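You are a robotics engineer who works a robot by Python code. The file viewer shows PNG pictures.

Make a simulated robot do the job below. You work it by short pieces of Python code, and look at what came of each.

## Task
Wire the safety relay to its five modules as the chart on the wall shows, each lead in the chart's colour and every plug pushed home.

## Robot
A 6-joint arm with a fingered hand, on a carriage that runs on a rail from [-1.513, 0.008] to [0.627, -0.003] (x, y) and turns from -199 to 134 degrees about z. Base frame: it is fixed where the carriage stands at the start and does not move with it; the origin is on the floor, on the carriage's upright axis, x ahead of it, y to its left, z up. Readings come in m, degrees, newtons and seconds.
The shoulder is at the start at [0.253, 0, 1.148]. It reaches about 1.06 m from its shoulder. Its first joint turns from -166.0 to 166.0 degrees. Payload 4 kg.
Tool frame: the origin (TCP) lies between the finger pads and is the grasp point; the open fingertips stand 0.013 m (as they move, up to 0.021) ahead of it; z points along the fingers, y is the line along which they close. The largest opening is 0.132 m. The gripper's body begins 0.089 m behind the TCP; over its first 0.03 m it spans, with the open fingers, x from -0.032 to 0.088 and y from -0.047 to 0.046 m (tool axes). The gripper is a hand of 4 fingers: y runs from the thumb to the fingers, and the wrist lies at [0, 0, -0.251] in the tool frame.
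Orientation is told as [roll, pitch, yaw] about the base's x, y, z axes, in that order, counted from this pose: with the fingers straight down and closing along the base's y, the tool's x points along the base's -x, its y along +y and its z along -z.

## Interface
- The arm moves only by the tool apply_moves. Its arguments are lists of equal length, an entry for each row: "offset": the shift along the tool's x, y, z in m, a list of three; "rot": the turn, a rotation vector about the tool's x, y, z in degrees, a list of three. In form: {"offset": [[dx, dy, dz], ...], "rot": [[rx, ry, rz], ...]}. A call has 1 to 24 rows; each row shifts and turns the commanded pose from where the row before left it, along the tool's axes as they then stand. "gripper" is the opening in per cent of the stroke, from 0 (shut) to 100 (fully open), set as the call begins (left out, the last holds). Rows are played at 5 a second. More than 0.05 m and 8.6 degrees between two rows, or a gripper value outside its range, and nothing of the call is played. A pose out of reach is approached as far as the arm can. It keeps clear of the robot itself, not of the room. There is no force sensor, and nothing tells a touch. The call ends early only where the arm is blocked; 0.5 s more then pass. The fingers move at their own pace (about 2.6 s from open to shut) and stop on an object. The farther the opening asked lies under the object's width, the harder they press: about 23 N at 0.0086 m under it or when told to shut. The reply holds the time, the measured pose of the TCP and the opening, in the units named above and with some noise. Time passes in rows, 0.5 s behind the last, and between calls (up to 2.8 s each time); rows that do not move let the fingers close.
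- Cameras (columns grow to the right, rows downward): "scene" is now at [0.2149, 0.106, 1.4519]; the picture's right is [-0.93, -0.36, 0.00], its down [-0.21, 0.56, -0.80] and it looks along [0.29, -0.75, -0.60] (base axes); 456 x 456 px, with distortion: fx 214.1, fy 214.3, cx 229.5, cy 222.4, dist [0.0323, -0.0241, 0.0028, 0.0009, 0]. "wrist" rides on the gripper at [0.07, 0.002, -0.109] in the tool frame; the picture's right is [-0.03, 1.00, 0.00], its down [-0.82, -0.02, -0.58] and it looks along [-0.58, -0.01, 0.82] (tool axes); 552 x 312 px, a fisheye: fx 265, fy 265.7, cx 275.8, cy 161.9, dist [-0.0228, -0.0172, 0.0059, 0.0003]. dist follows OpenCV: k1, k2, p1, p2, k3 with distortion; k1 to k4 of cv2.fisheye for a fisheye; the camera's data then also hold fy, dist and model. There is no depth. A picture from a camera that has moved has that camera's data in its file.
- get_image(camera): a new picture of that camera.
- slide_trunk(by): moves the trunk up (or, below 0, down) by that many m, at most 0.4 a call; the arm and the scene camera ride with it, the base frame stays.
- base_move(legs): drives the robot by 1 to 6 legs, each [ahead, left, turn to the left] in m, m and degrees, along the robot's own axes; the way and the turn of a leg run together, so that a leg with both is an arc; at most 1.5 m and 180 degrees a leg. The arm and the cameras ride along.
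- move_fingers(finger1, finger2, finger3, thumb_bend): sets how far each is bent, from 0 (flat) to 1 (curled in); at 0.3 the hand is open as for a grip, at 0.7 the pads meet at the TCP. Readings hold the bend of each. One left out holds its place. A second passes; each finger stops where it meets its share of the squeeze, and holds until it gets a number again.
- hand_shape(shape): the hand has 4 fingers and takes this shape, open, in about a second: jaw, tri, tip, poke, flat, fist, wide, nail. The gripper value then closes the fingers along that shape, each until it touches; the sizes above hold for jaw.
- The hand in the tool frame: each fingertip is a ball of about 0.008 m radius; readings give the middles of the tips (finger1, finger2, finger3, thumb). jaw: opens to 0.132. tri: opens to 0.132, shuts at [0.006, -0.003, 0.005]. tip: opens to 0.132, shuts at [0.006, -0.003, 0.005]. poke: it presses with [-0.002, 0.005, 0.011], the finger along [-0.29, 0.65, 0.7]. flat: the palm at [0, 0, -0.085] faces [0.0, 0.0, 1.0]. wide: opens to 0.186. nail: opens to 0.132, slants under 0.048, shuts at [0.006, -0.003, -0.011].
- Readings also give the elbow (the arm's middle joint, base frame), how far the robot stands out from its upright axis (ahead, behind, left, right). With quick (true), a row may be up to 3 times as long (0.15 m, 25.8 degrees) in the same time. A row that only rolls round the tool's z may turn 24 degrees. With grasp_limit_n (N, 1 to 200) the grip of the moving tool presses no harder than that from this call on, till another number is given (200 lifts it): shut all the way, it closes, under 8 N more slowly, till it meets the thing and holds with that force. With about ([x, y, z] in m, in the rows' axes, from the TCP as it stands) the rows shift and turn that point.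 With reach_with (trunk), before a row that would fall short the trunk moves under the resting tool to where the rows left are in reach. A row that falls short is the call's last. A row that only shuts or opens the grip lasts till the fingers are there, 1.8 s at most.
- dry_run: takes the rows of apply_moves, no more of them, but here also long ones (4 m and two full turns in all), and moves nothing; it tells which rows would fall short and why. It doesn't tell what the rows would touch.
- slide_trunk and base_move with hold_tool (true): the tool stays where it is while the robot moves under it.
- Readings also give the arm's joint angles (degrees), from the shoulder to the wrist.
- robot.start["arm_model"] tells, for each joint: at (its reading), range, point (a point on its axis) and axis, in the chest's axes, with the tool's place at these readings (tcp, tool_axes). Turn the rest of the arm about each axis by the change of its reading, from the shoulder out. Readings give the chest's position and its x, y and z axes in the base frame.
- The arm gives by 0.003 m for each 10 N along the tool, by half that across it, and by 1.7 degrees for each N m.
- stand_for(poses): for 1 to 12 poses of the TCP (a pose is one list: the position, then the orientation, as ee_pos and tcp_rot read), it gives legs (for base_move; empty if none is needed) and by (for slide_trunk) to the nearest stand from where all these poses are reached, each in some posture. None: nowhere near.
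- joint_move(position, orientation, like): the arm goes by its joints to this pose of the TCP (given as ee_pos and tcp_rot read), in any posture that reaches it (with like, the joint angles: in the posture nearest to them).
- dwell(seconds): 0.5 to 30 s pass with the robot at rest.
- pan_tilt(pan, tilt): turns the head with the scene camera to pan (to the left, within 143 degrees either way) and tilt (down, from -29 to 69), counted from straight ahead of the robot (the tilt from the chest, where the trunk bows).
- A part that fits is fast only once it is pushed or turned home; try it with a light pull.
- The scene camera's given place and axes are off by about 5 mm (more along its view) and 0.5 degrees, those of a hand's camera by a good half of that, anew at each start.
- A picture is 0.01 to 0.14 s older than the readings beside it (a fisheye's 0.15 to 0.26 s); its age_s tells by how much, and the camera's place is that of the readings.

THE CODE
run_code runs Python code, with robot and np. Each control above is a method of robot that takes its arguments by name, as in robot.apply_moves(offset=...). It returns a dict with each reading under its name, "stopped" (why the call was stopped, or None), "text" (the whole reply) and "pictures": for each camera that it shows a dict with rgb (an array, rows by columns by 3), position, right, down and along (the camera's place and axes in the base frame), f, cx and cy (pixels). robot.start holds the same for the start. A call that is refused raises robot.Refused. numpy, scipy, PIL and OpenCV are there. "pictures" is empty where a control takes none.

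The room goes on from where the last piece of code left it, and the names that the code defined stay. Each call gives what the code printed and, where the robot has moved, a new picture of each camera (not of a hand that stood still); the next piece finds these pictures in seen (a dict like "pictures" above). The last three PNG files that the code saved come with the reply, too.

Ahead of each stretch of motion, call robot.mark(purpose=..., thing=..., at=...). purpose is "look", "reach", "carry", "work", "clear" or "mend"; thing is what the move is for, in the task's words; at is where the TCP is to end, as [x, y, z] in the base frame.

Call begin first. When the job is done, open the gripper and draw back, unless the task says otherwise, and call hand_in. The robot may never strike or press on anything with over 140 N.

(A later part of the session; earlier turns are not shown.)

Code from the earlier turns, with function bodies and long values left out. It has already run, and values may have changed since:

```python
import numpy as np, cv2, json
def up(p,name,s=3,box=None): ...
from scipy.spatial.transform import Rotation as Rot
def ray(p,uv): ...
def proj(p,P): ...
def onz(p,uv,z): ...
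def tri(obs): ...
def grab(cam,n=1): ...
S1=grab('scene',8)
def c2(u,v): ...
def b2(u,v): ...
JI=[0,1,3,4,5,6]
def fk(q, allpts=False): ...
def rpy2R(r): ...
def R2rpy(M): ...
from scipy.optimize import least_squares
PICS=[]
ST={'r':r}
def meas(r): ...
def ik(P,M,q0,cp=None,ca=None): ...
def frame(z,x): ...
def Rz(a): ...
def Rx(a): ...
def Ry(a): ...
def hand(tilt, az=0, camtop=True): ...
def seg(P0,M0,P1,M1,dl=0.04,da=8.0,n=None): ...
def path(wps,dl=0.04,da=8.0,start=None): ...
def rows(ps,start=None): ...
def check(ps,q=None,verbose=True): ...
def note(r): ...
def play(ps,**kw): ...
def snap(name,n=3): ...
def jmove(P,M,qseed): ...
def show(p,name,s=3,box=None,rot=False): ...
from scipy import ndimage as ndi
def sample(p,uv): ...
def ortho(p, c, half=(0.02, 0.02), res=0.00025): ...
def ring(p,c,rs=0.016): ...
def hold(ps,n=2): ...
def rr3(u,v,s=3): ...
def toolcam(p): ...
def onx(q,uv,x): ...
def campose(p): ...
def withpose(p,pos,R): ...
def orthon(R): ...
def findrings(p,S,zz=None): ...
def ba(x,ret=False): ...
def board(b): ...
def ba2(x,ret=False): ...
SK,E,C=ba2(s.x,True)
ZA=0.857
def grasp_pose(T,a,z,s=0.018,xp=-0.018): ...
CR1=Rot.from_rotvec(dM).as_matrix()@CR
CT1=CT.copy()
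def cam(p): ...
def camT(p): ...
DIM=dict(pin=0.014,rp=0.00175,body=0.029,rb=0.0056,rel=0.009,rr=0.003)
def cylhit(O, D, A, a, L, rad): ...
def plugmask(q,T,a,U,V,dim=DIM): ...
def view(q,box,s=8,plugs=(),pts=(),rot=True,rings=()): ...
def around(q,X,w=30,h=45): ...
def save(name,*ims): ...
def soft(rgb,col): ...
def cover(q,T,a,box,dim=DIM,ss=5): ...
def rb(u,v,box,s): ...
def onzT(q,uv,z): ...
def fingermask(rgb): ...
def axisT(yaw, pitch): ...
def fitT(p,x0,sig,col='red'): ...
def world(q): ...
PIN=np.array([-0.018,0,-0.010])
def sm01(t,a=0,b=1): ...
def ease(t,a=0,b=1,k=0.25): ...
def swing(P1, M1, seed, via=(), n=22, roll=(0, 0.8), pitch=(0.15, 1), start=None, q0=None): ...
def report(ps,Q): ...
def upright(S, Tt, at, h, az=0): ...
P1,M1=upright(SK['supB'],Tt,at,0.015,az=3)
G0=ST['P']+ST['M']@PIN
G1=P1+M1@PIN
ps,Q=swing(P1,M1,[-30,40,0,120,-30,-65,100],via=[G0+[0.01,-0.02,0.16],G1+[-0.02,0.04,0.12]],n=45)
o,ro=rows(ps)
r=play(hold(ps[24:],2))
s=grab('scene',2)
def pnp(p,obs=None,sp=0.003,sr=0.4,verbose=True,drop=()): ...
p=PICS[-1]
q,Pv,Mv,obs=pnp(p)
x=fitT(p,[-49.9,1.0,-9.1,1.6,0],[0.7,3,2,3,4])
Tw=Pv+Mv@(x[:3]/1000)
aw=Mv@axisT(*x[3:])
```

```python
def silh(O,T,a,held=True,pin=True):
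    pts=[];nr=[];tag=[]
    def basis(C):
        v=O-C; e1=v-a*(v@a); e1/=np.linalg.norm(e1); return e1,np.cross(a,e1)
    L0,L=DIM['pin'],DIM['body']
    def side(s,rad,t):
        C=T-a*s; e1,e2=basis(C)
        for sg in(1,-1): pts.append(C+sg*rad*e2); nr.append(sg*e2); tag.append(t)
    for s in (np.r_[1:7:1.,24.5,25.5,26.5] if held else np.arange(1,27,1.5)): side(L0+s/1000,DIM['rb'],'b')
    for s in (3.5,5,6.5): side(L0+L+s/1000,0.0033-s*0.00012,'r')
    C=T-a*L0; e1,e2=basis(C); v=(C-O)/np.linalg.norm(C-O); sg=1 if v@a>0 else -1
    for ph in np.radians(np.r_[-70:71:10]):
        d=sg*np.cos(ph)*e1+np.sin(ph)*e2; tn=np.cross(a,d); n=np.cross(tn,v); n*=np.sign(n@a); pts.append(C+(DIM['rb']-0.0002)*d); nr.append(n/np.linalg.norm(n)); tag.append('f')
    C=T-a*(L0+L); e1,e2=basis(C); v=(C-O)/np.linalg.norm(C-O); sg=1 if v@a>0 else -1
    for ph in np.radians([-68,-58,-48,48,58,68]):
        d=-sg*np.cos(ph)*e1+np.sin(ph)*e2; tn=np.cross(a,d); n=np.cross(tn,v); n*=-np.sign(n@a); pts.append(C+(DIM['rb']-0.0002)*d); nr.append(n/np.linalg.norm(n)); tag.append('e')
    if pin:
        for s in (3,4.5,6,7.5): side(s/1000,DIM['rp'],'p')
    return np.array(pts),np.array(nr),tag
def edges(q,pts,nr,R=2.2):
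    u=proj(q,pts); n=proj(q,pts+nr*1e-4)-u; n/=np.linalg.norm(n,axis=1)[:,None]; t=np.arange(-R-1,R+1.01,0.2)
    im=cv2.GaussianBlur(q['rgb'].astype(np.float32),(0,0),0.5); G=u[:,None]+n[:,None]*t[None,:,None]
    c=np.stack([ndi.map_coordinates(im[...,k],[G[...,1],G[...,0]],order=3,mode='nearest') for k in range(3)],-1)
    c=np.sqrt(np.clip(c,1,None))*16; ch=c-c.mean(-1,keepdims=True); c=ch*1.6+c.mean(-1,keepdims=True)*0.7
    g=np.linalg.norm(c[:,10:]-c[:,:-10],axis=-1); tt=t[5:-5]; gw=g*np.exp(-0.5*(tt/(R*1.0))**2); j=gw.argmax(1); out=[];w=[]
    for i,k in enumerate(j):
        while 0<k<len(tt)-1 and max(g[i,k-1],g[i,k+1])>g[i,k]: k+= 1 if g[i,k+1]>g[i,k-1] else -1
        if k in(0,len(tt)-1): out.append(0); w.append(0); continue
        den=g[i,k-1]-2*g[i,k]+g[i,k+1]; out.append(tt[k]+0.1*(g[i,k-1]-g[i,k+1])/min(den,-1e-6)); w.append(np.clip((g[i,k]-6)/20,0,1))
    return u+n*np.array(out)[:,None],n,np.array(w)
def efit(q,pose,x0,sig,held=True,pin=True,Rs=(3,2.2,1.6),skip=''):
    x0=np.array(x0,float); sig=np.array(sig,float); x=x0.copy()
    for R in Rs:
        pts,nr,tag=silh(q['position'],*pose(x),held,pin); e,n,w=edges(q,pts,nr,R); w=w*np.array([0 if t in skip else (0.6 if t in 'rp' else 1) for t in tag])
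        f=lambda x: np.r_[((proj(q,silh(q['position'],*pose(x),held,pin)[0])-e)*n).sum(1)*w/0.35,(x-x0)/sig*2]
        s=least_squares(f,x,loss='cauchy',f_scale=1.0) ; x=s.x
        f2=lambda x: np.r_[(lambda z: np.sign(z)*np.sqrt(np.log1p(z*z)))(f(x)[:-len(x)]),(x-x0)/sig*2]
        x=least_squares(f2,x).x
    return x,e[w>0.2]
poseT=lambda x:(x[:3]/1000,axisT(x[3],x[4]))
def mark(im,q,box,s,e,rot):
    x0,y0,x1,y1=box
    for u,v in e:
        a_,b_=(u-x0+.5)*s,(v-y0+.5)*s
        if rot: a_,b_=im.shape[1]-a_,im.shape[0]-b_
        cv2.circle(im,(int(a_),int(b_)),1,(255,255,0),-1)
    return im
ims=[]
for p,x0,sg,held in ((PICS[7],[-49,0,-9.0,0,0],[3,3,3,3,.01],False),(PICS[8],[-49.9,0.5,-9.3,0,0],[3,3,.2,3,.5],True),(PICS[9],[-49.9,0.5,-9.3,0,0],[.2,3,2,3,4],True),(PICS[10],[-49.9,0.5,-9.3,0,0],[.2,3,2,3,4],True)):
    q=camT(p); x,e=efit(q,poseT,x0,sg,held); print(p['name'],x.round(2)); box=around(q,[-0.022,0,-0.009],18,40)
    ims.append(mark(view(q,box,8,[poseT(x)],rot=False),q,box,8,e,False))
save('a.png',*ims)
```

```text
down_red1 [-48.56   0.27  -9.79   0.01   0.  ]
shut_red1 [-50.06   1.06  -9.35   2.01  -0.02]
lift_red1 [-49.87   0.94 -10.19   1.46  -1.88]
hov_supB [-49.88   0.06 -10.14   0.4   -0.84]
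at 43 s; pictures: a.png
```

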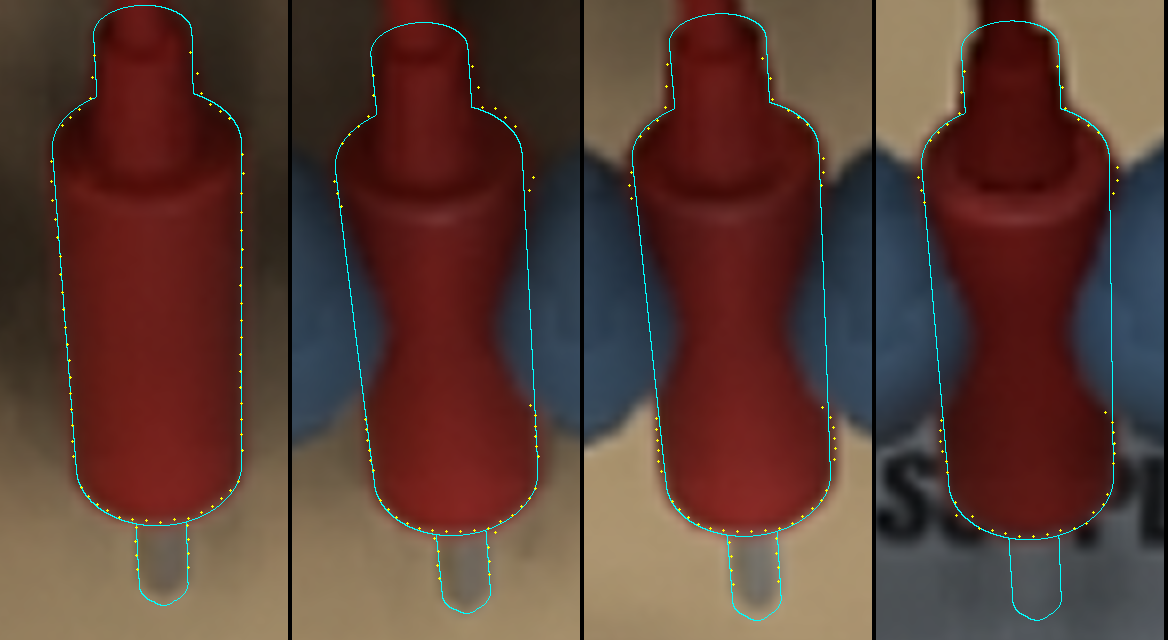

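```python
p=PICS[10]; x,e=efit(camT(p),poseT,[-50.7,0,-9.1,0,0],[.1,3,2,3,1.5]); print(x.round(2)); XH=x.copy()
def align(Pv,Mv,x,S,h,fix=1.0):
    # commanded pose that brings the tip h over S with the plug upright
    Tt,at=poseT(x); Tw=Pv+Mv@Tt; w=Mv@at; ax=np.cross(w,[0,0,-1.]); dR=Rot.from_rotvec(ax*fix).as_matrix()
    print('tip - socket mm',((Tw-S)*1000).round(2),'lean deg',np.degrees(w[:2]).round(1))
    M=dR@ST['M']; Tc=ST['P']+ST['M']@Tt+(S+[0,0,h]-Tw); return Tc-M@Tt,M
P1,M1=align(Pv,Mv,x,SK['supB'],0.003)
robot.mark(purpose="carry",thing="the red lead's plug, to SUPPLY PLUS",at=P1.tolist())
r=play(hold(path([(P1,M1,0.004)]),3))
p=snap('near_supB'); q,Pv,Mv,obs=pnp(p)
x,e=efit(camT(p),poseT,XH,[.1,3,2,3,1.5]); print(x.round(2))
Tw=Pv+Mv@(x[:3]/1000); aw=Mv@axisT(*x[3:]); print('tip - socket mm',((Tw-SK['supB'])*1000).round(2),aw)
save('a.png',view(q,(250,200,300,255),12,[(Tw,aw)],rot=False,rings=[(SK['supB'],0.008),(SK['supB'],0.002)],pts=[np.r_[Tw[:2],SK['supB'][2]]]),view(q,(250,200,300,255),12,rot=False))
```

```text
[-50.69   0.06  -9.47   0.48  -1.09]
tip - socket mm [-0.12 -1.87 15.91] lean deg [1.1 0.9]
t 44.7 pos [ 0.8929 -0.9428  0.9535] err mm [ 0.5  0.2 -0.1] deg [ 0.03 -0.28  0.09] w 0.0 q [-34.0, 62.7, 0.0, 103.8, 31.0, -79.3, 83.9] stopped None
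pnp [-1.  -1.2  1.4] [-0.08  0.01 -0.04] {'rB1': [0.0, -0.0], 'rB2': [-0.0, -0.0], 'rB3': [0.0, 0.0]}
[-50.68  -0.03  -9.64   0.4   -1.66]
tip - socket mm [0.78 1.36 2.76] [ 0.0043  0.013  -0.9999]
at 45 s; pictures: scene, wrist, a.png
```

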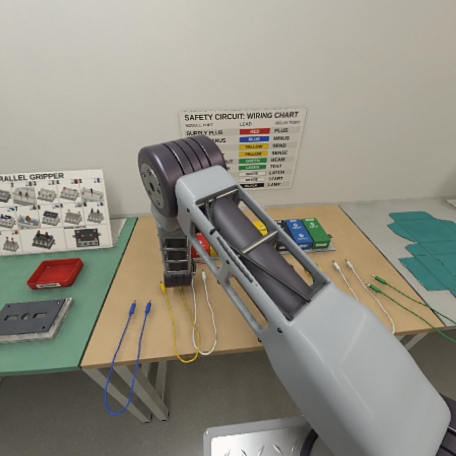

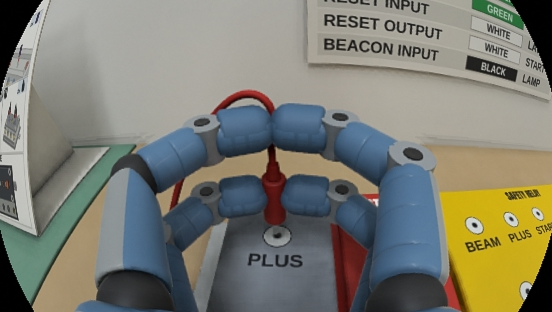

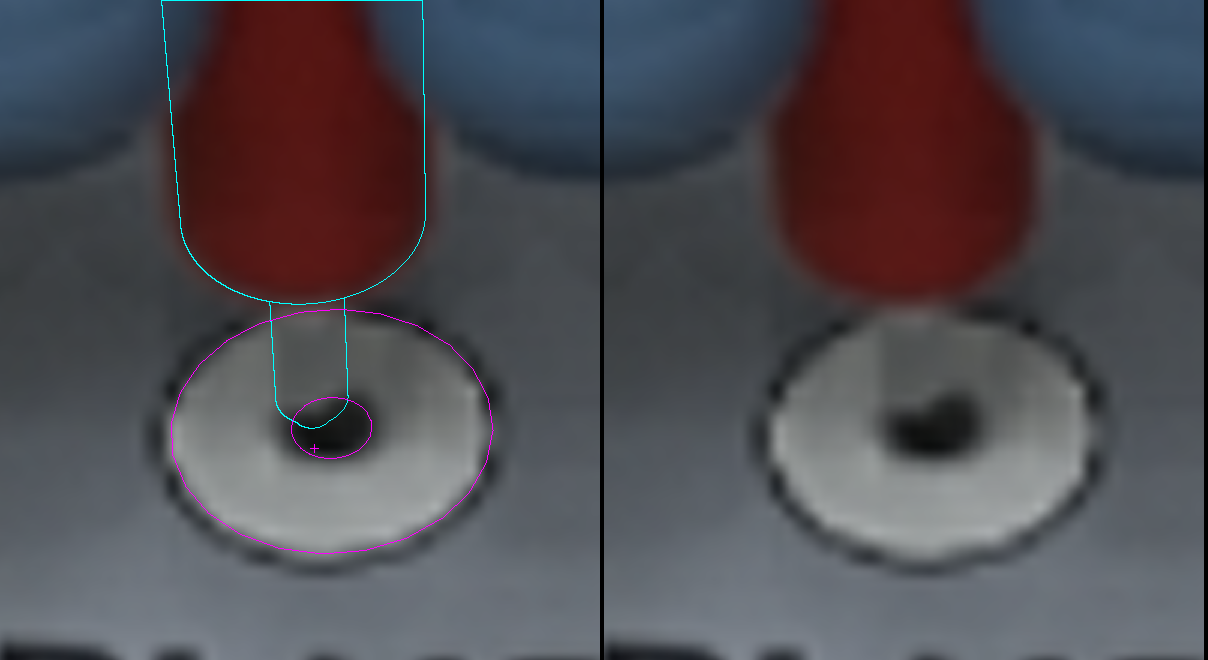

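```python
def ring2(q,S,skipback=False,R=(2.5,1.5)):
    # centre of a socket from the edge of its white ring; returns image point, spread, share of good edge points
    c=S.copy(); t=np.radians(np.arange(0,360,10.)); d=np.c_[np.cos(t),np.sin(t),0*t]
    if skipback:
        v=q['position']-S; v[2]=0; v/=np.linalg.norm(v); d=d[d@v>-0.55]
    g=cv2.GaussianBlur(q['rgb'].astype(np.float32).min(2),(0,0),0.4); rad=0.0078
    for Rr in R:
        u=proj(q,c+rad*d); n=proj(q,c+(rad+1e-4)*d)-u; n/=np.linalg.norm(n,axis=1)[:,None]; tt=np.arange(-Rr-.6,Rr+.61,0.1)
        G=u[:,None]+n[:,None]*tt[None,:,None]; pr=ndi.map_coordinates(g,[G[...,1],G[...,0]],order=3,mode='nearest')
        gr=pr[:,:-12]-pr[:,12:]; k=gr.argmax(1); ok=(gr.max(1)>18)&(k>0)&(k<gr.shape[1]-1)
        if ok.sum()<12: return None
        E=onz(q,(u+n*tt[6:-6][k][:,None])[ok],S[2])[:,:2]
        s=least_squares(lambda x:np.r_[(np.linalg.norm(E*1000-x[:2],axis=1)-x[2]),(x[2]-7.75)*3],np.r_[c[:2]*1000,7.75],loss='cauchy',f_scale=0.2)
        c[:2]=s.x[:2]/1000; rad=s.x[2]/1000
    res=np.abs(s.fun[:-1]); return proj(q,c)[0],np.median(res),(res<0.45).sum()/len(d),rad
def locate(p,target=None,verbose=True,drop=()):
    q=cam(p); obs=findrings(q,{k:v for k,v in SK.items() if k not in drop and k not in DONE})
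    if obs: q=pnp(p,obs,verbose=False)[0]
    for it in range(2):
        o2={}
        for k,S in SK.items():
            if k in drop or k in DONE or (S-q['position'])@q['along']<0.03: continue
            uv=proj(q,S)[0]
            if not(12<uv[0]<540 and 6<uv[1]<304): continue
            z=ring2(q,S,k==target,(4,2,1.5) if k==target and it==0 else (2.5,1.5))
            if z is not None and z[2]>0.7 and z[1]<0.3: o2[k]=z[0]
        if not o2: print('no rings'); return q,p['P'],p['M'],{}
        q,Pv,Mv,obs=pnp(p,o2,sp=0.002,sr=0.3,verbose=verbose and it==1)
    return q,Pv,Mv,obs
DONE=set()
for p in PICS[10:12]:
    q,Pv,Mv,obs=locate(p,'supB'); print(ring2(q,SK['supB'],True))
    Tw=Pv+Mv@(XH[:3]/1000); print('tip - socket mm',((Tw-SK['supB'])*1000).round(2))
```

```text
pnp [-1.2 -3.1  0.2] [-0.11 -0.05 -0.16] {'supB': [0.0, -0.0], 'rB1': [0.0, 0.0], 'rB2': [-0.0, 0.0], 'rB3': [0.0, -0.0]}
(array([276.5116, 251.54  ]), np.float64(0.07168814155022574), np.float64(1.0), np.float64(0.007821369824550565))
tip - socket mm [-0.19 -1.73 15.77]
pnp [-1.1 -1.4  1.2] [-0.1   0.02 -0.1 ] {'supB': [0.0, -0.0], 'rB1': [0.0, 0.0], 'rB2': [-0.0, -0.0], 'rB3': [0.0, 0.0]}
(array([276.8233, 235.3968]), np.float64(0.08241614506639161), np.float64(1.0), np.float64(0.007784853833800284))
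tip - socket mm [0.54 0.92 2.62]
at 45 s; pictures: none, as the robot has not moved
```

```python
P1,M1=align(Pv,Mv,XH,SK['supB'],0.0015,fix=0)
robot.mark(purpose="work",thing="push the red plug into SUPPLY PLUS",at=(P1-[0,0,0.017]).tolist())
r=play(hold([(P1,M1)]+path([(P1-[0,0,0.0075],M1,0.0025)],start=(P1,M1)),3)); print(r['fingertips'])
def inspect(name,k,x0,sig=(1.5,3,1.5,3,2),s=9,save_=True):
    p=snap(name); q,Pv,Mv,obs=locate(p,k)
    x,e=efit(camT(p),poseT,x0,sig,pin=False); print('in hand',x.round(2))
    Tw=Pv+Mv@(x[:3]/1000); aw=Mv@axisT(*x[3:]); print('tip - socket mm',((Tw-SK[k])*1000).round(2),'lean',np.degrees(aw[:2]).round(1),'| unslipped',((Pv+Mv@(np.array(x0[:3])/1000)-SK[k])*1000).round(2))
    box=(248,160,302,254)
    if save_: save('a.png',view(q,box,s,[(Tw,aw)],rot=False,rings=[(SK[k],0.008),(SK[k],0.002)],pts=[np.r_[Tw[:2],SK[k][2]]]),view(q,box,s,rot=False))
    return q,Pv,Mv,x
q,Pv,Mv,x=inspect('in1','supB',XH)
```

```text
tip - socket mm [0.54 0.92 2.62] lean deg [0.2 0.2]
t 46.2 pos [ 0.893  -0.9428  0.9468] err mm [1.1 1.1 1.8] deg [0.12 0.12 0.19] w 0.0 q [-33.8, 63.7, 0.0, 103.0, 30.8, -79.2, 83.5] stopped None
[[0.0177, 0.0064, -0.0101], [-0.0174, 0.0095, -0.0123], [-0.0178, -0.0113, -0.0116], [0.0181, -0.0068, -0.0102]]
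pnp [-1.5 -3.6  1.1] [-0.13 -0.01 -0.12] {'supB': [0.0, -0.0], 'rB1': [-0.0, 0.0], 'rB2': [0.0, 0.0]}
in hand [-49.63  -0.1  -11.52   0.06  -2.09]
tip - socket mm [-0.08  0.79 -3.08] lean [0.2 1.2] | unslipped [-0.13 -1.27 -4.1 ]
at 46 s; pictures: scene, wrist, a.png
```

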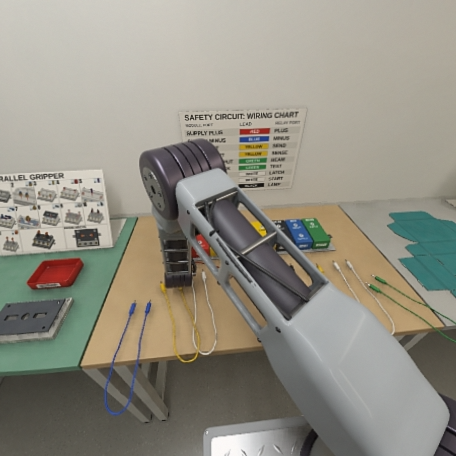

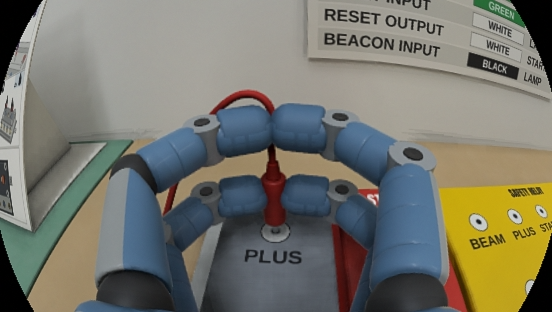

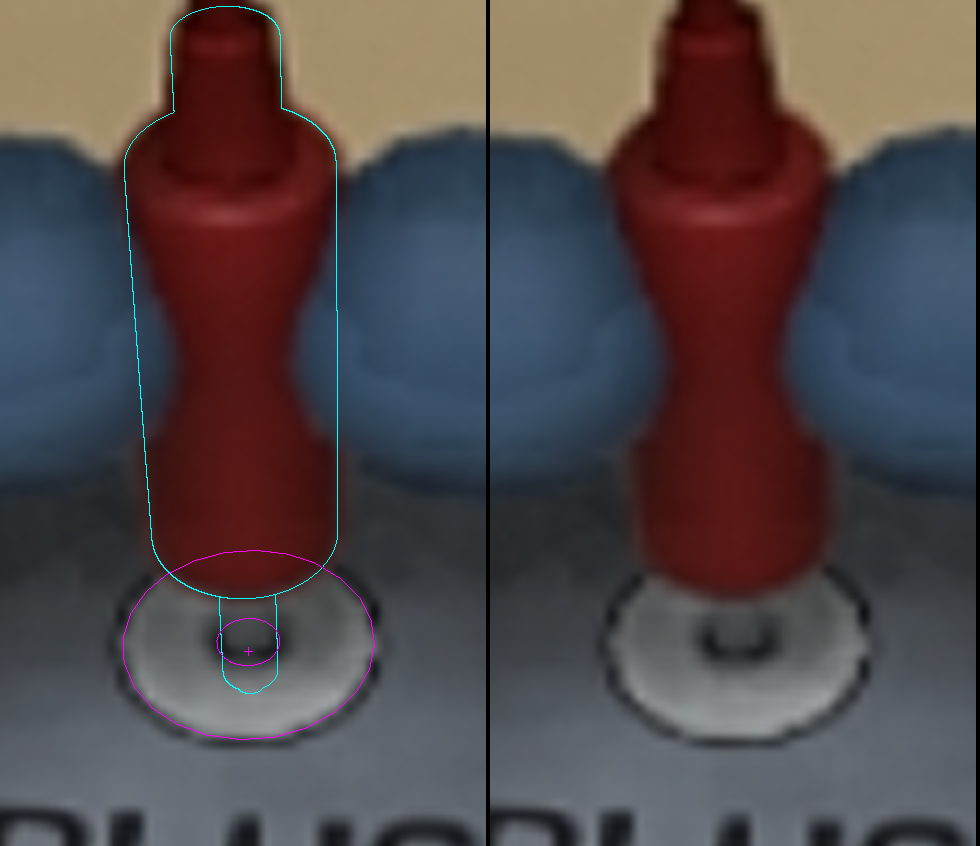

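```python
P1=ST['P']+[0,0.0013,-0.001]; M1=ST['M']
r=play(hold([(P1,M1)]+path([(P1-[0,0,0.0095],M1,0.0025)],start=(P1,M1)),3)); print(r['fingertips'])
q,Pv,Mv,x=inspect('in2','supB',XH)
```

```text
t 47.9 pos [ 0.8917 -0.9426  0.9377] err mm [-0.2  0.   3.2] deg [0.01 0.13 0.29] w 0.0 q [-33.9, 64.9, 0.0, 102.4, 30.8, -80.0, 83.9] stopped None
[[0.0177, 0.0064, -0.0101], [-0.0174, 0.0095, -0.0123], [-0.0178, -0.0113, -0.0116], [0.0181, -0.0068, -0.0102]]
pnp [-0.2 -2.2  0.9] [-0.1  -0.04 -0.16] {'supB': [0.0, -0.0], 'rB1': [-0.1, 0.0], 'rB2': [0.1, 0.0]}
in hand [-49.79   0.16 -10.48   0.58  -2.26]
tip - socket mm [ -0.31   1.3  -12.67] lean [-0.3  1.3] | unslipped [ -0.15   0.29 -13.55]
at 48 s; pictures: scene, wrist, a.png
```

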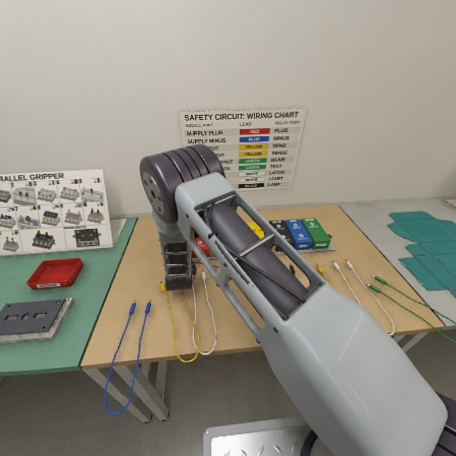

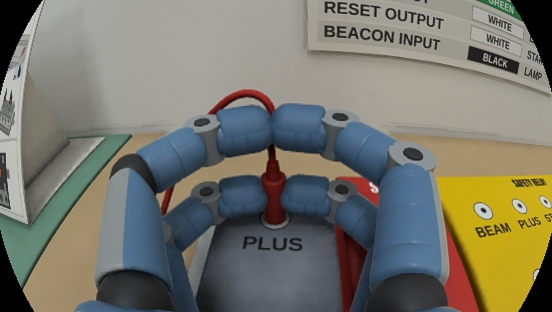

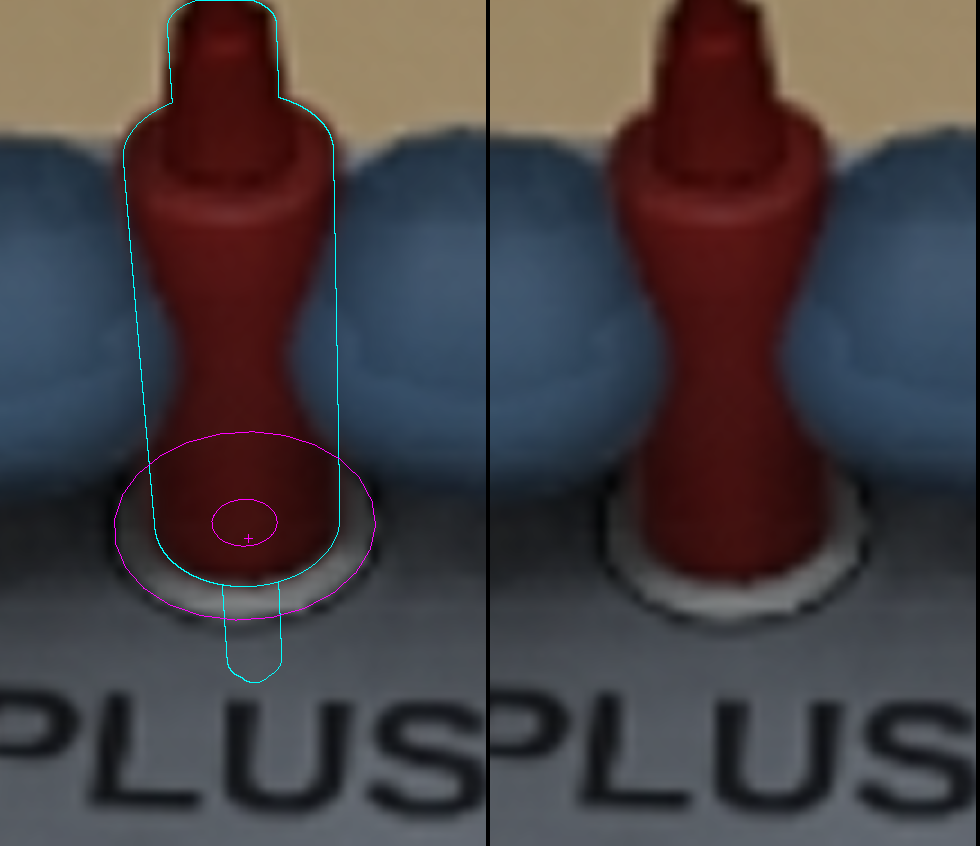

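```python
def depth(q,k,d0=13.5,held=True):
    S=SK[k]; pose=lambda x:(S+np.array([0,0,-x[0]/1000]),np.array([0,0,-1.]))
    x,e=efit(q,pose,[d0],[5],held,pin=False,skip='bre'); return round(x[0],2)
print('depth',depth(q,'supB'), 'hand z',Pv[2])
r=play(hold(path([(ST['P']-[0,0,0.0015],None)]),3)); print(r['fingertips'])
q,Pv,Mv,x=inspect('in3','supB',XH); print('depth',depth(q,'supB'), 'hand z',Pv[2])
```

```text
depth 13.77 hand z 0.9387535889845774
t 48.8 pos [ 0.8918 -0.9426  0.9374] err mm [-0.1  0.   4.4] deg [-0.09  0.1   0.29] w 0.0 q [-33.9, 65.0, 0.0, 102.4, 30.8, -80.0, 83.9] stopped None
[[0.0177, 0.0064, -0.0101], [-0.0174, 0.0095, -0.0123], [-0.0178, -0.0113, -0.0116], [0.0181, -0.0068, -0.0102]]
pnp [-0.3 -2.   0.9] [-0.1  -0.07 -0.16] {'supB': [0.0, -0.0], 'rB1': [-0.1, 0.0], 'rB2': [0.1, -0.0]}
in hand [-49.79   0.19 -10.46   0.57  -2.18]
tip - socket mm [ -0.26   1.34 -12.91] lean [-0.3  1.1] | unslipped [ -0.07   0.34 -13.79]
depth 14.09 hand z 0.9385284278942317
at 49 s; pictures: scene, wrist, a.png
```

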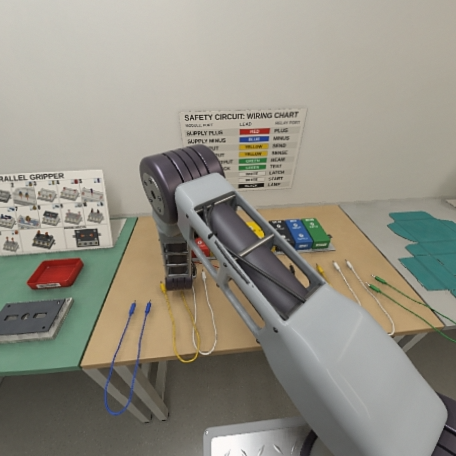

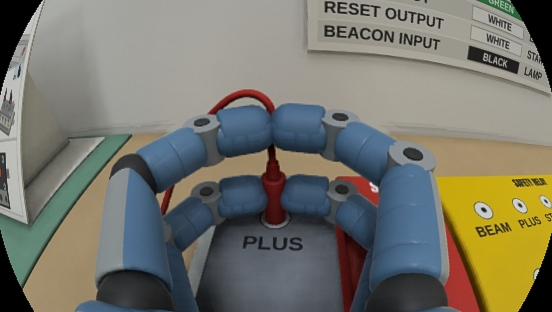

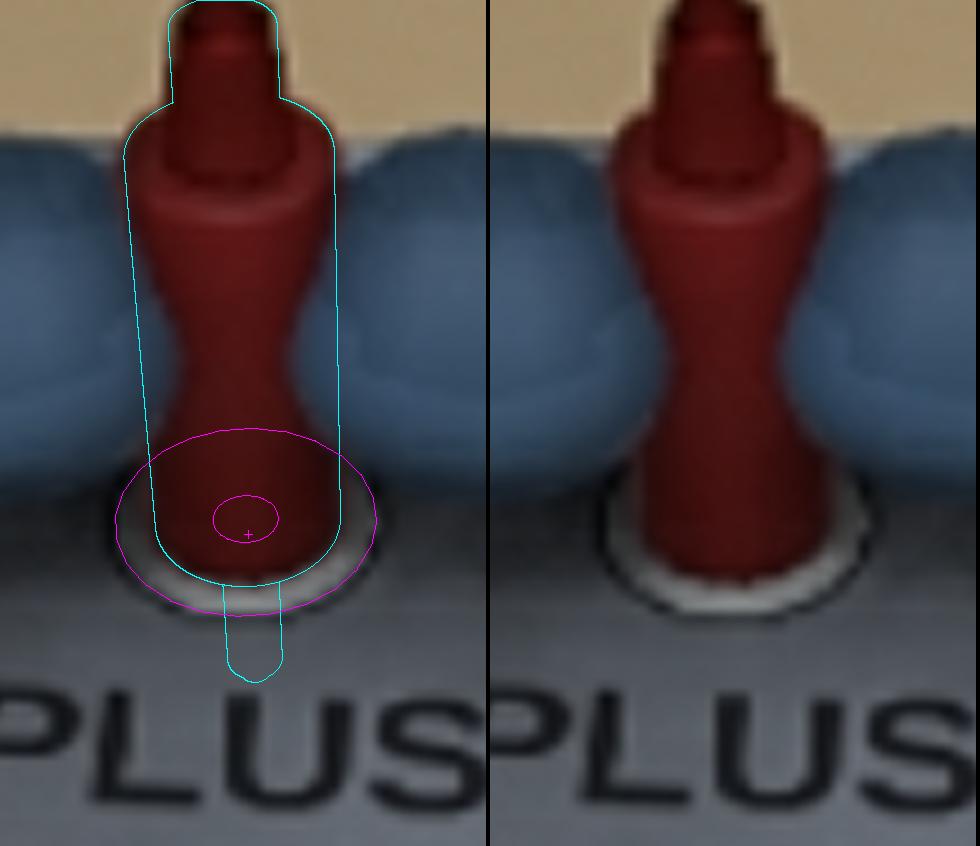

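```python
robot.mark(purpose="work",thing="check the red plug in SUPPLY PLUS with a light pull",at=(ST['P']+[0,0,0.007]).tolist())
r=play(hold(path([(ST['P']+[0,0,0.0042],None,0.0025)]),2))
q,Pv,Mv,x=inspect('neutral','supB',XH,save_=False); print('depth',depth(q,'supB'), 'hand z',Pv[2])
r=play(hold(path([(ST['P']+[0,0,0.0003],None),(ST['P']+[0,0,0.0025],None,0.001)]),3),grasp_limit_n=2); print(r['fingertips'])
q,Pv,Mv,x=inspect('pull','supB',XH); print('depth',depth(q,'supB'), 'hand z',Pv[2])
```

```text
t 49.7 pos [ 0.8917 -0.9423  0.9375] err mm [-0.2  0.3  0.3] deg [0.09 0.18 0.29] w 0.0 q [-33.9, 64.8, 0.0, 102.6, 30.8, -79.9, 83.8] stopped None
pnp [-0.1 -2.2  0.9] [-0.1  -0.04 -0.18] {'supB': [0.0, -0.0], 'rB1': [-0.1, 0.0], 'rB2': [0.1, -0.0]}
in hand [-49.94   0.02 -10.23   0.29  -1.94]
tip - socket mm [ -0.18   1.37 -12.93] lean [-0.1  1.1] | unslipped [ -0.17   0.61 -13.67]
depth 14.16 hand z 0.9386212802563401
t 51.4 pos [ 0.8909 -0.942   0.9386] err mm [-1.   0.6 -1.1] deg [0.01 0.13 0.09] w 0.0 q [-33.9, 64.6, 0.0, 102.8, 30.8, -80.0, 83.9] stopped None
[[0.0178, 0.0059, -0.0095], [-0.018, 0.0123, -0.0111], [-0.0174, -0.0123, -0.0114], [0.0181, -0.0068, -0.0102]]
pnp [ 0.1 -2.   1.1] [-0.1  0.   0. ] {'supB': [0.0, -0.0], 'rB1': [-0.0, -0.0], 'rB2': [0.0, 0.0]}
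in hand [-50.17  -0.44 -10.34  -0.32  -1.8 ]
tip - socket mm [ -0.05   2.03 -11.87] lean [0.6 0.9] | unslipped [ -0.49   1.13 -12.38]
depth 13.88 hand z 0.9399229942548734
at 51 s; pictures: scene, wrist, a.png
```

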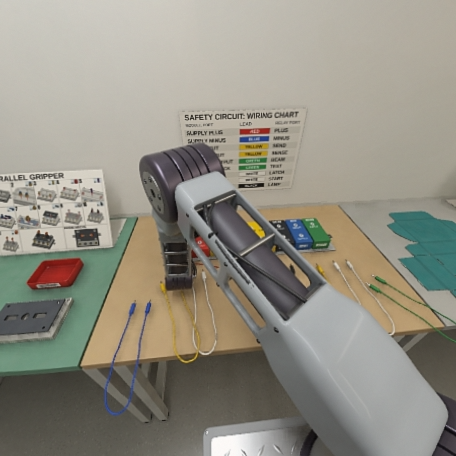

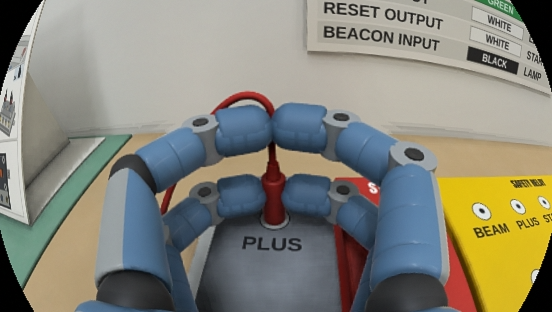

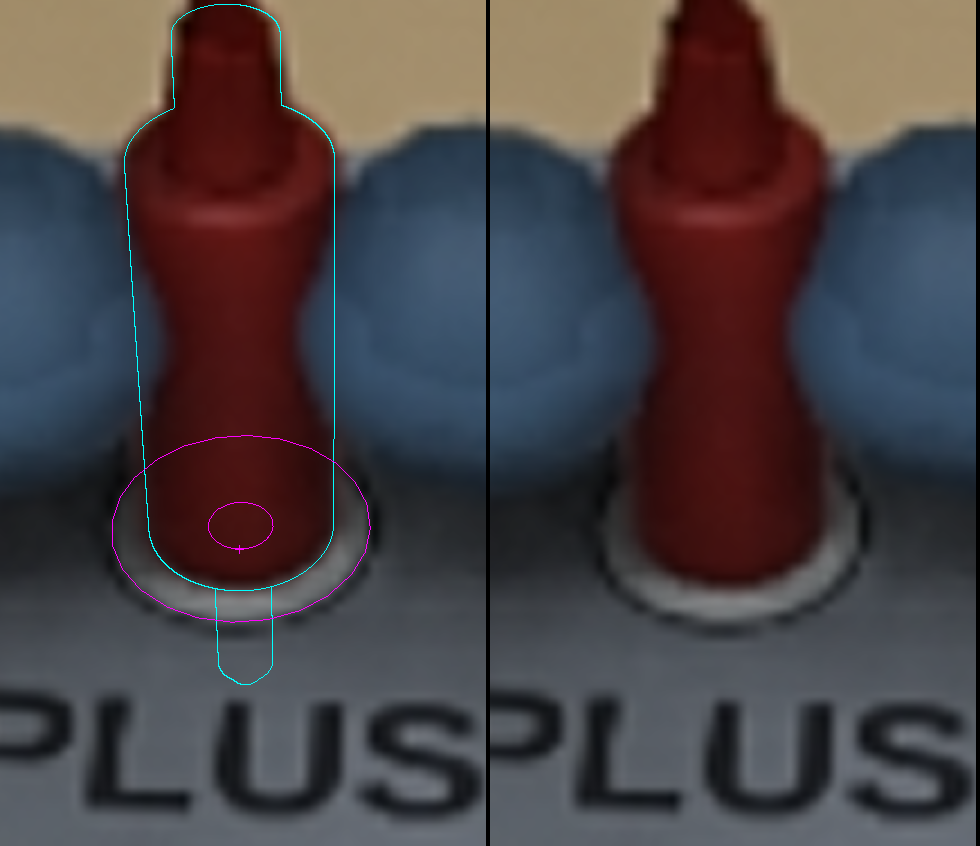

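```python
P0=ST['P'].copy(); M0=ST['M']; P1=P0-M0[:,2]*0.045+[0,0,0.02]
robot.mark(purpose="clear",thing="the red plug in SUPPLY PLUS",at=P1.tolist())
r=play(hold([(P0-[0,0,0.001],M0)]*3+path([(P0-M0[:,2]*0.018,None,0.009),(P1,None,0.012)]),2),gripper=17,grasp_limit_n=200); print(r['fingertips'])
p=snap('after_supB'); q,Pv,Mv,obs=locate(p,'supB'); print('depth',depth(q,'supB',held=False))
S=SK['supB']; save('a.png',view(q,around(q,S+[0,0,0.02],25,45),8,[(S-[0,0,0.014],np.array([0,0,-1.]))],rot=False),view(q,around(q,S+[0,0,0.02],25,45),8,rot=False))
print(onz(S1,[(245,278),(233,274)],ZA))
```

```text
t 54.2 pos [ 0.8891 -0.8962  0.9596] err mm [-0.4  1.5  0.6] deg [0.   0.14 0.19] w 0.0205 q [-36.6, 60.5, 0.0, 111.2, 33.2, -83.8, 85.7] stopped None
[[0.0183, 0.019, -0.0107], [-0.0174, 0.0192, -0.0104], [-0.0177, -0.0183, -0.0109], [0.019, -0.0192, -0.0092]]
pnp [-0.4 -3.7 -0.1] [ 0.11  0.14 -0.16] {'supB': [0.1, 0.2], 'rB2': [0.1, -0.0], 'rB3': [0.0, -0.0], 'rB4': [-0.1, 0.1], 'supF': [-0.1, -0.1], 'rF1': [0.0, -0.1], 'rF2': [-0.1, -0.0]}
depth 13.65
[[ 0.677  -0.7248  0.857 ]
 [ 0.7154 -0.7452  0.857 ]]
at 54 s; pictures: scene, wrist, a.png
```

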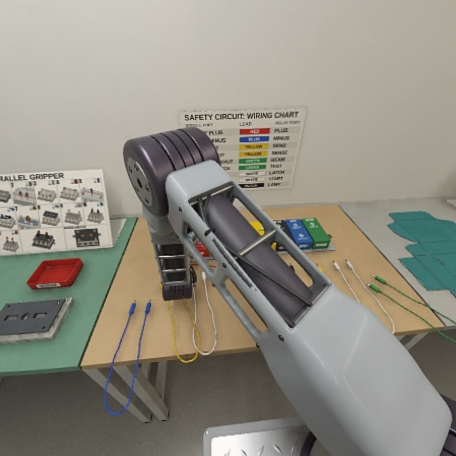

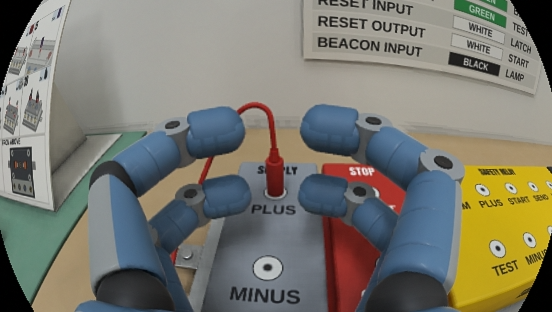

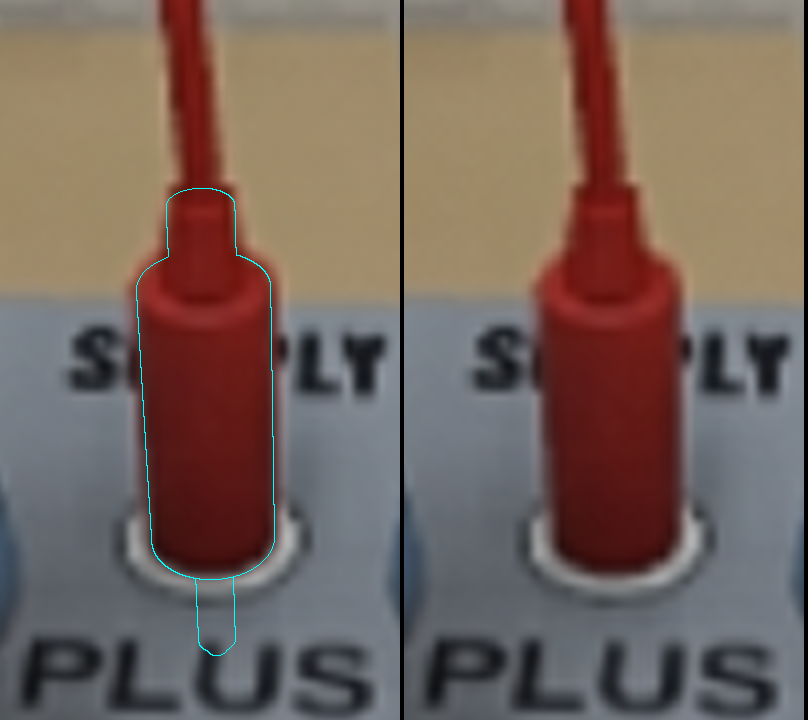

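```python
DONE.add('supB')
def seedpick(P,M):
    j1=-np.degrees(np.arctan2(P[0]-0.5916,-(P[1]+0.256))); a_=-M[:,0]; az=np.degrees(np.arctan2(a_[1],a_[0]))+90
    j7=(-90-j1-az+180)%360-180; return [j1,35,0,120,0,25,j7]
def seedins(P,az=0):
    j1=-np.degrees(np.arctan2(P[0]-0.5916,0.44)); return [j1,55,0,115,-j1*0.9,-80,90]
def playswing(P1,M1,seed,via,roll=(0,0.8),pitch=(0.15,1),settle=2,da=12.5,dl=0.03,dry=False,**kw):
    for n in range(8,60):
        ps,Q=swing(P1,M1,seed,via,n,roll,pitch); o,ro=rows(ps); a_=np.linalg.norm(ro,axis=1).max(); l_=np.linalg.norm(o,axis=1).max()
        if a_<da and l_<dl: break
    print('rows',n,'max step',round(l_,3),round(a_,1),'goal q',Q[-1][JI].round(0))
    if dry: report(ps,Q); return ps
    if a_>8.5: kw['quick']=True
    return play(hold(ps,settle),**kw)
def dirv(deg): return np.array([np.cos(np.radians(deg)),np.sin(np.radians(deg)),0])
P1,M1=grasp_pose(np.array([0.685,-0.735,ZA]),dirv(155),0.905)
robot.mark(purpose="reach",thing="the red lead's second plug",at=[P1[0],P1[1],0.85])
G0=ST['P']+ST['M']@PIN; G1=P1+M1@PIN
r=playswing(P1,M1,seedpick(P1,M1),[G0+[-0.02,0.06,0.06],G1+[0,0,0.07]],roll=(0.2,1),pitch=(0,0.9),settle=3,da=8.5)
p=snap('pre_red2'); show(p,'a.png',2,rot=True)
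```

```text
rows 21 max step 0.018 8.1 goal q [-16.  38. 111.   0.  31.  41.]
t 59.1 pos [ 0.7294 -0.7565  0.9045] err mm [-0.9 -0.4 -0.5] deg [ 0.05 -0.13  0.  ] w 0.0205 q [-15.9, 37.9, 0.0, 111.3, 0.2, 30.9, 40.2] stopped None
at 59 s; pictures: scene, wrist, a.png
```

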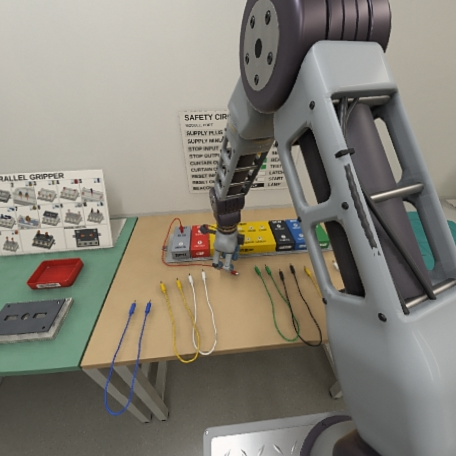

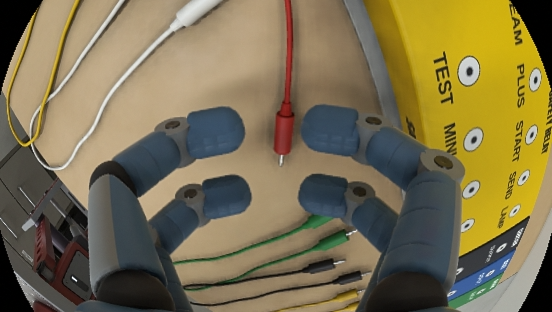

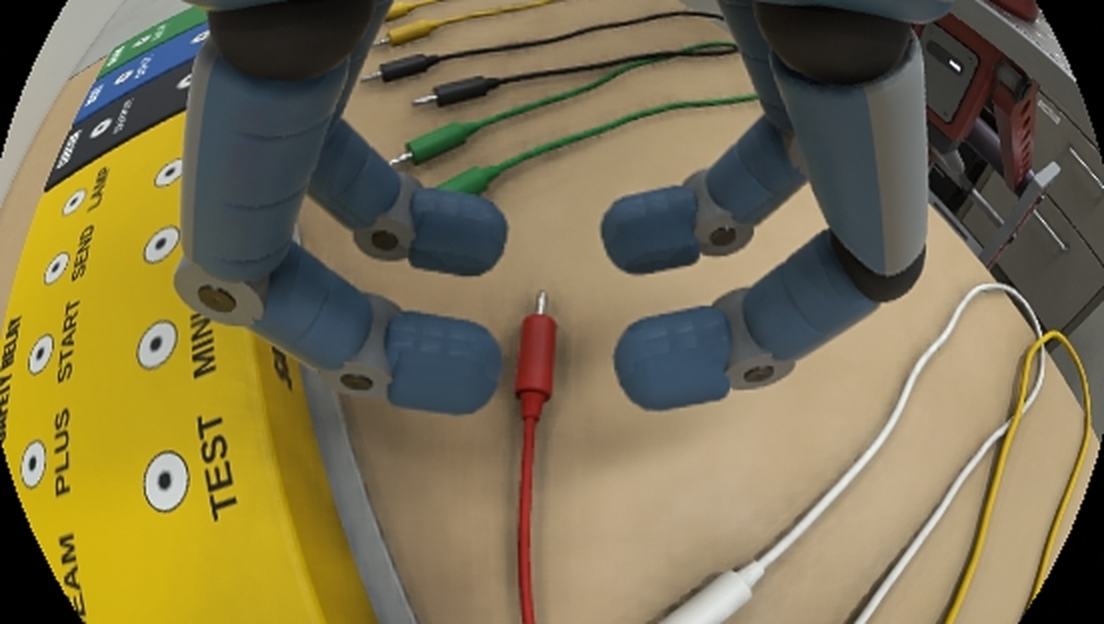

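```python
ZA=0.858
def colmask(rgb,col):
    x=rgb.astype(float)+3; R_,G_,B_=x[...,0],x[...,1],x[...,2]; sm=x.sum(-1)
    if col=='red': return R_/sm>0.55
    if col=='green': return (G_>R_*1.15)&(G_>B_*1.15)
    if col=='blue': return (B_>G_*1.5)&(B_>R_*1.8)
    if col=='yellow': return (B_/sm<0.17)&(G_/sm>0.33)
    if col=='white': return (B_>R_*0.86)&(B_<R_*1.1)&(sm>300)
    if col=='black': return (sm<170)&(B_>R_*0.82)&(B_<R_*1.3)
poseW=lambda x:(np.array([x[0]/1000,x[1]/1000,ZA]),dirv(x[2]))
def findplug(q,col,near,deg,half=0.05,dang=60):
    res=0.001; im,X,Y=ortho(q,[near[0],near[1],ZA],(half+0.03,half+0.03),res); m=colmask(im,col).astype(np.float32); best=(-1e9,)
    g=np.arange(-32,33)*res; KX,KY=np.meshgrid(-g,g)
    for an in np.arange(deg-dang,deg+dang+1,4):
        a_=dirv(an); s_=KX*a_[0]+KY*a_[1]; t_=np.abs(-KX*a_[1]+KY*a_[0])
        K=((abs(s_)<0.0135)&(t_<0.005))*1.0-((s_>-0.03)&(s_<0.02)&(t_>0.007)&(t_<0.010))*0.6-((s_>0.017)&(s_<0.024)&(t_<0.006))*1.0+((s_<-0.0135)&(s_>-0.03)&(t_<0.0018))*1.0
        sc=cv2.filter2D(m,-1,K.astype(np.float32))-np.hypot(X-near[0],Y-near[1])*600; j=np.unravel_index(sc.argmax(),sc.shape)
        if sc[j]>best[0]: best=(sc[j],X[j],Y[j],an)
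    T=np.array([best[1],best[2],ZA])+dirv(best[3])*0.0278
    return np.array([T[0]*1000,T[1]*1000,best[3]]),best[0]
def seeplug(p,col,near,deg,name='a.png',**kw):
    q=cam(p); x0,sc=findplug(q,col,near,deg,**kw); x,e=efit(q,poseW,x0,[5,5,8],held=False); T,a=poseW(x)
    print(col,'plug',x.round(1),'score',round(float(sc)),'in tool',((p['M'].T@(T-p['P']))*1000).round(1))
    box=around(q,T-a*0.025,32,36); save(name,mark(view(q,box,6,[(T,a)]),q,box,6,e,True),cv2.resize(p['rgb'][::-1,::-1],None,fx=1.385,fy=1.385,interpolation=cv2.INTER_CUBIC))
    return T,a
T,a=seeplug(p,'red',[0.72,-0.75],155)
```

```text
red plug [ 689.3 -741.3  150.1] score 278 in tool [-42.8   3.3  46.4]
at 59 s; pictures: a.png
```

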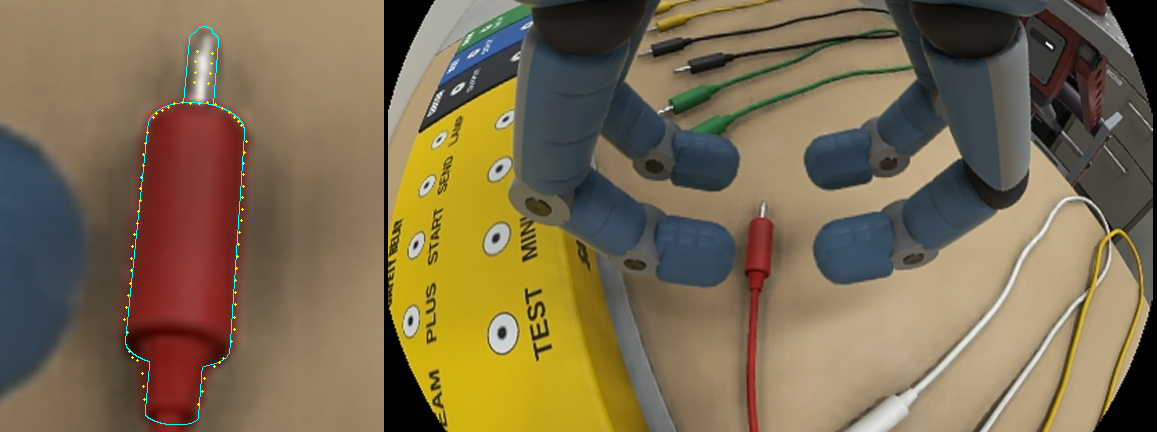

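```python
DIM.update(rb=0.0058,body=0.0278)
ZG=0.8485
def pick(T,a,thing,s=0.0185,z=None):
    z=ZG if z is None else z; p=PICS[-1]
    P,M=grasp_pose(T,a,z,s,-0.018); P[:2]+=(ST['P']-p['P'])[:2]*0.5-M[:2,1]*0.0003
    robot.mark(purpose="reach",thing=thing,at=P.tolist())
    Pa=P+[0,0,0.014]; Pb=P+[0,0,0.004]
    r=play(path([(Pa,M,0.012),(Pb,M,0.005),(P,M,0.002)])+[(P,M)]); print(r['fingertips'])
    r=play([(P,M)]*2,gripper=0,grasp_limit_n=8)
    if r['grip_width']>0.0035 or r['fingertips'][1][1]-r['fingertips'][2][1]>0.0255: r=play([(P,M)]*3)
    print(r['fingertips']); return inhand0()
def inhand0():
    p=snap('shut'); t=p['tips']*1000; z0=(t[1,2]+t[2,2])/2+2.75; q=camT(p)
    x,e=efit(q,poseT,[-51,(t[1,1]+t[2,1])/2,z0,0,0],[4,3,.1,4,.3],Rs=(4,3,2.2,1.6)); print('in hand',x.round(2))
    box=around(q,[-0.012,0,-0.009],36,50); save('a.png',mark(view(q,box,6,[poseT(x)],rot=False),q,box,6,e,False)); return x
XH=pick(T,a,"the red lead's second plug")
```

```text
t 61.2 pos [ 0.7337 -0.766   0.8478] err mm [ 0.   0.1 -0.7] deg [ 0.09 -0.05  0.1 ] w 0.0205 q [-16.0, 45.0, 0.0, 108.9, 0.2, 26.2, 45.1] stopped None
[[0.0183, 0.019, -0.0107], [-0.0174, 0.0192, -0.0104], [-0.0177, -0.0183, -0.0109], [0.019, -0.0192, -0.0092]]
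t 62.9 pos [ 0.7336 -0.7658  0.8477] err mm [-0.1  0.3 -0.8] deg [ 0.17 -0.1   0.1 ] w 0.0019 q [-16.0, 45.0, 0.0, 108.9, 0.3, 26.2, 45.0] stopped None
[[0.0178, 0.0064, -0.0106], [-0.0185, 0.0123, -0.0121], [-0.0185, -0.0107, -0.0118], [0.0181, -0.0071, -0.0112]]
in hand [-50.43   1.99  -9.21   2.69   0.  ]
at 63 s; pictures: scene, wrist, a.png
```

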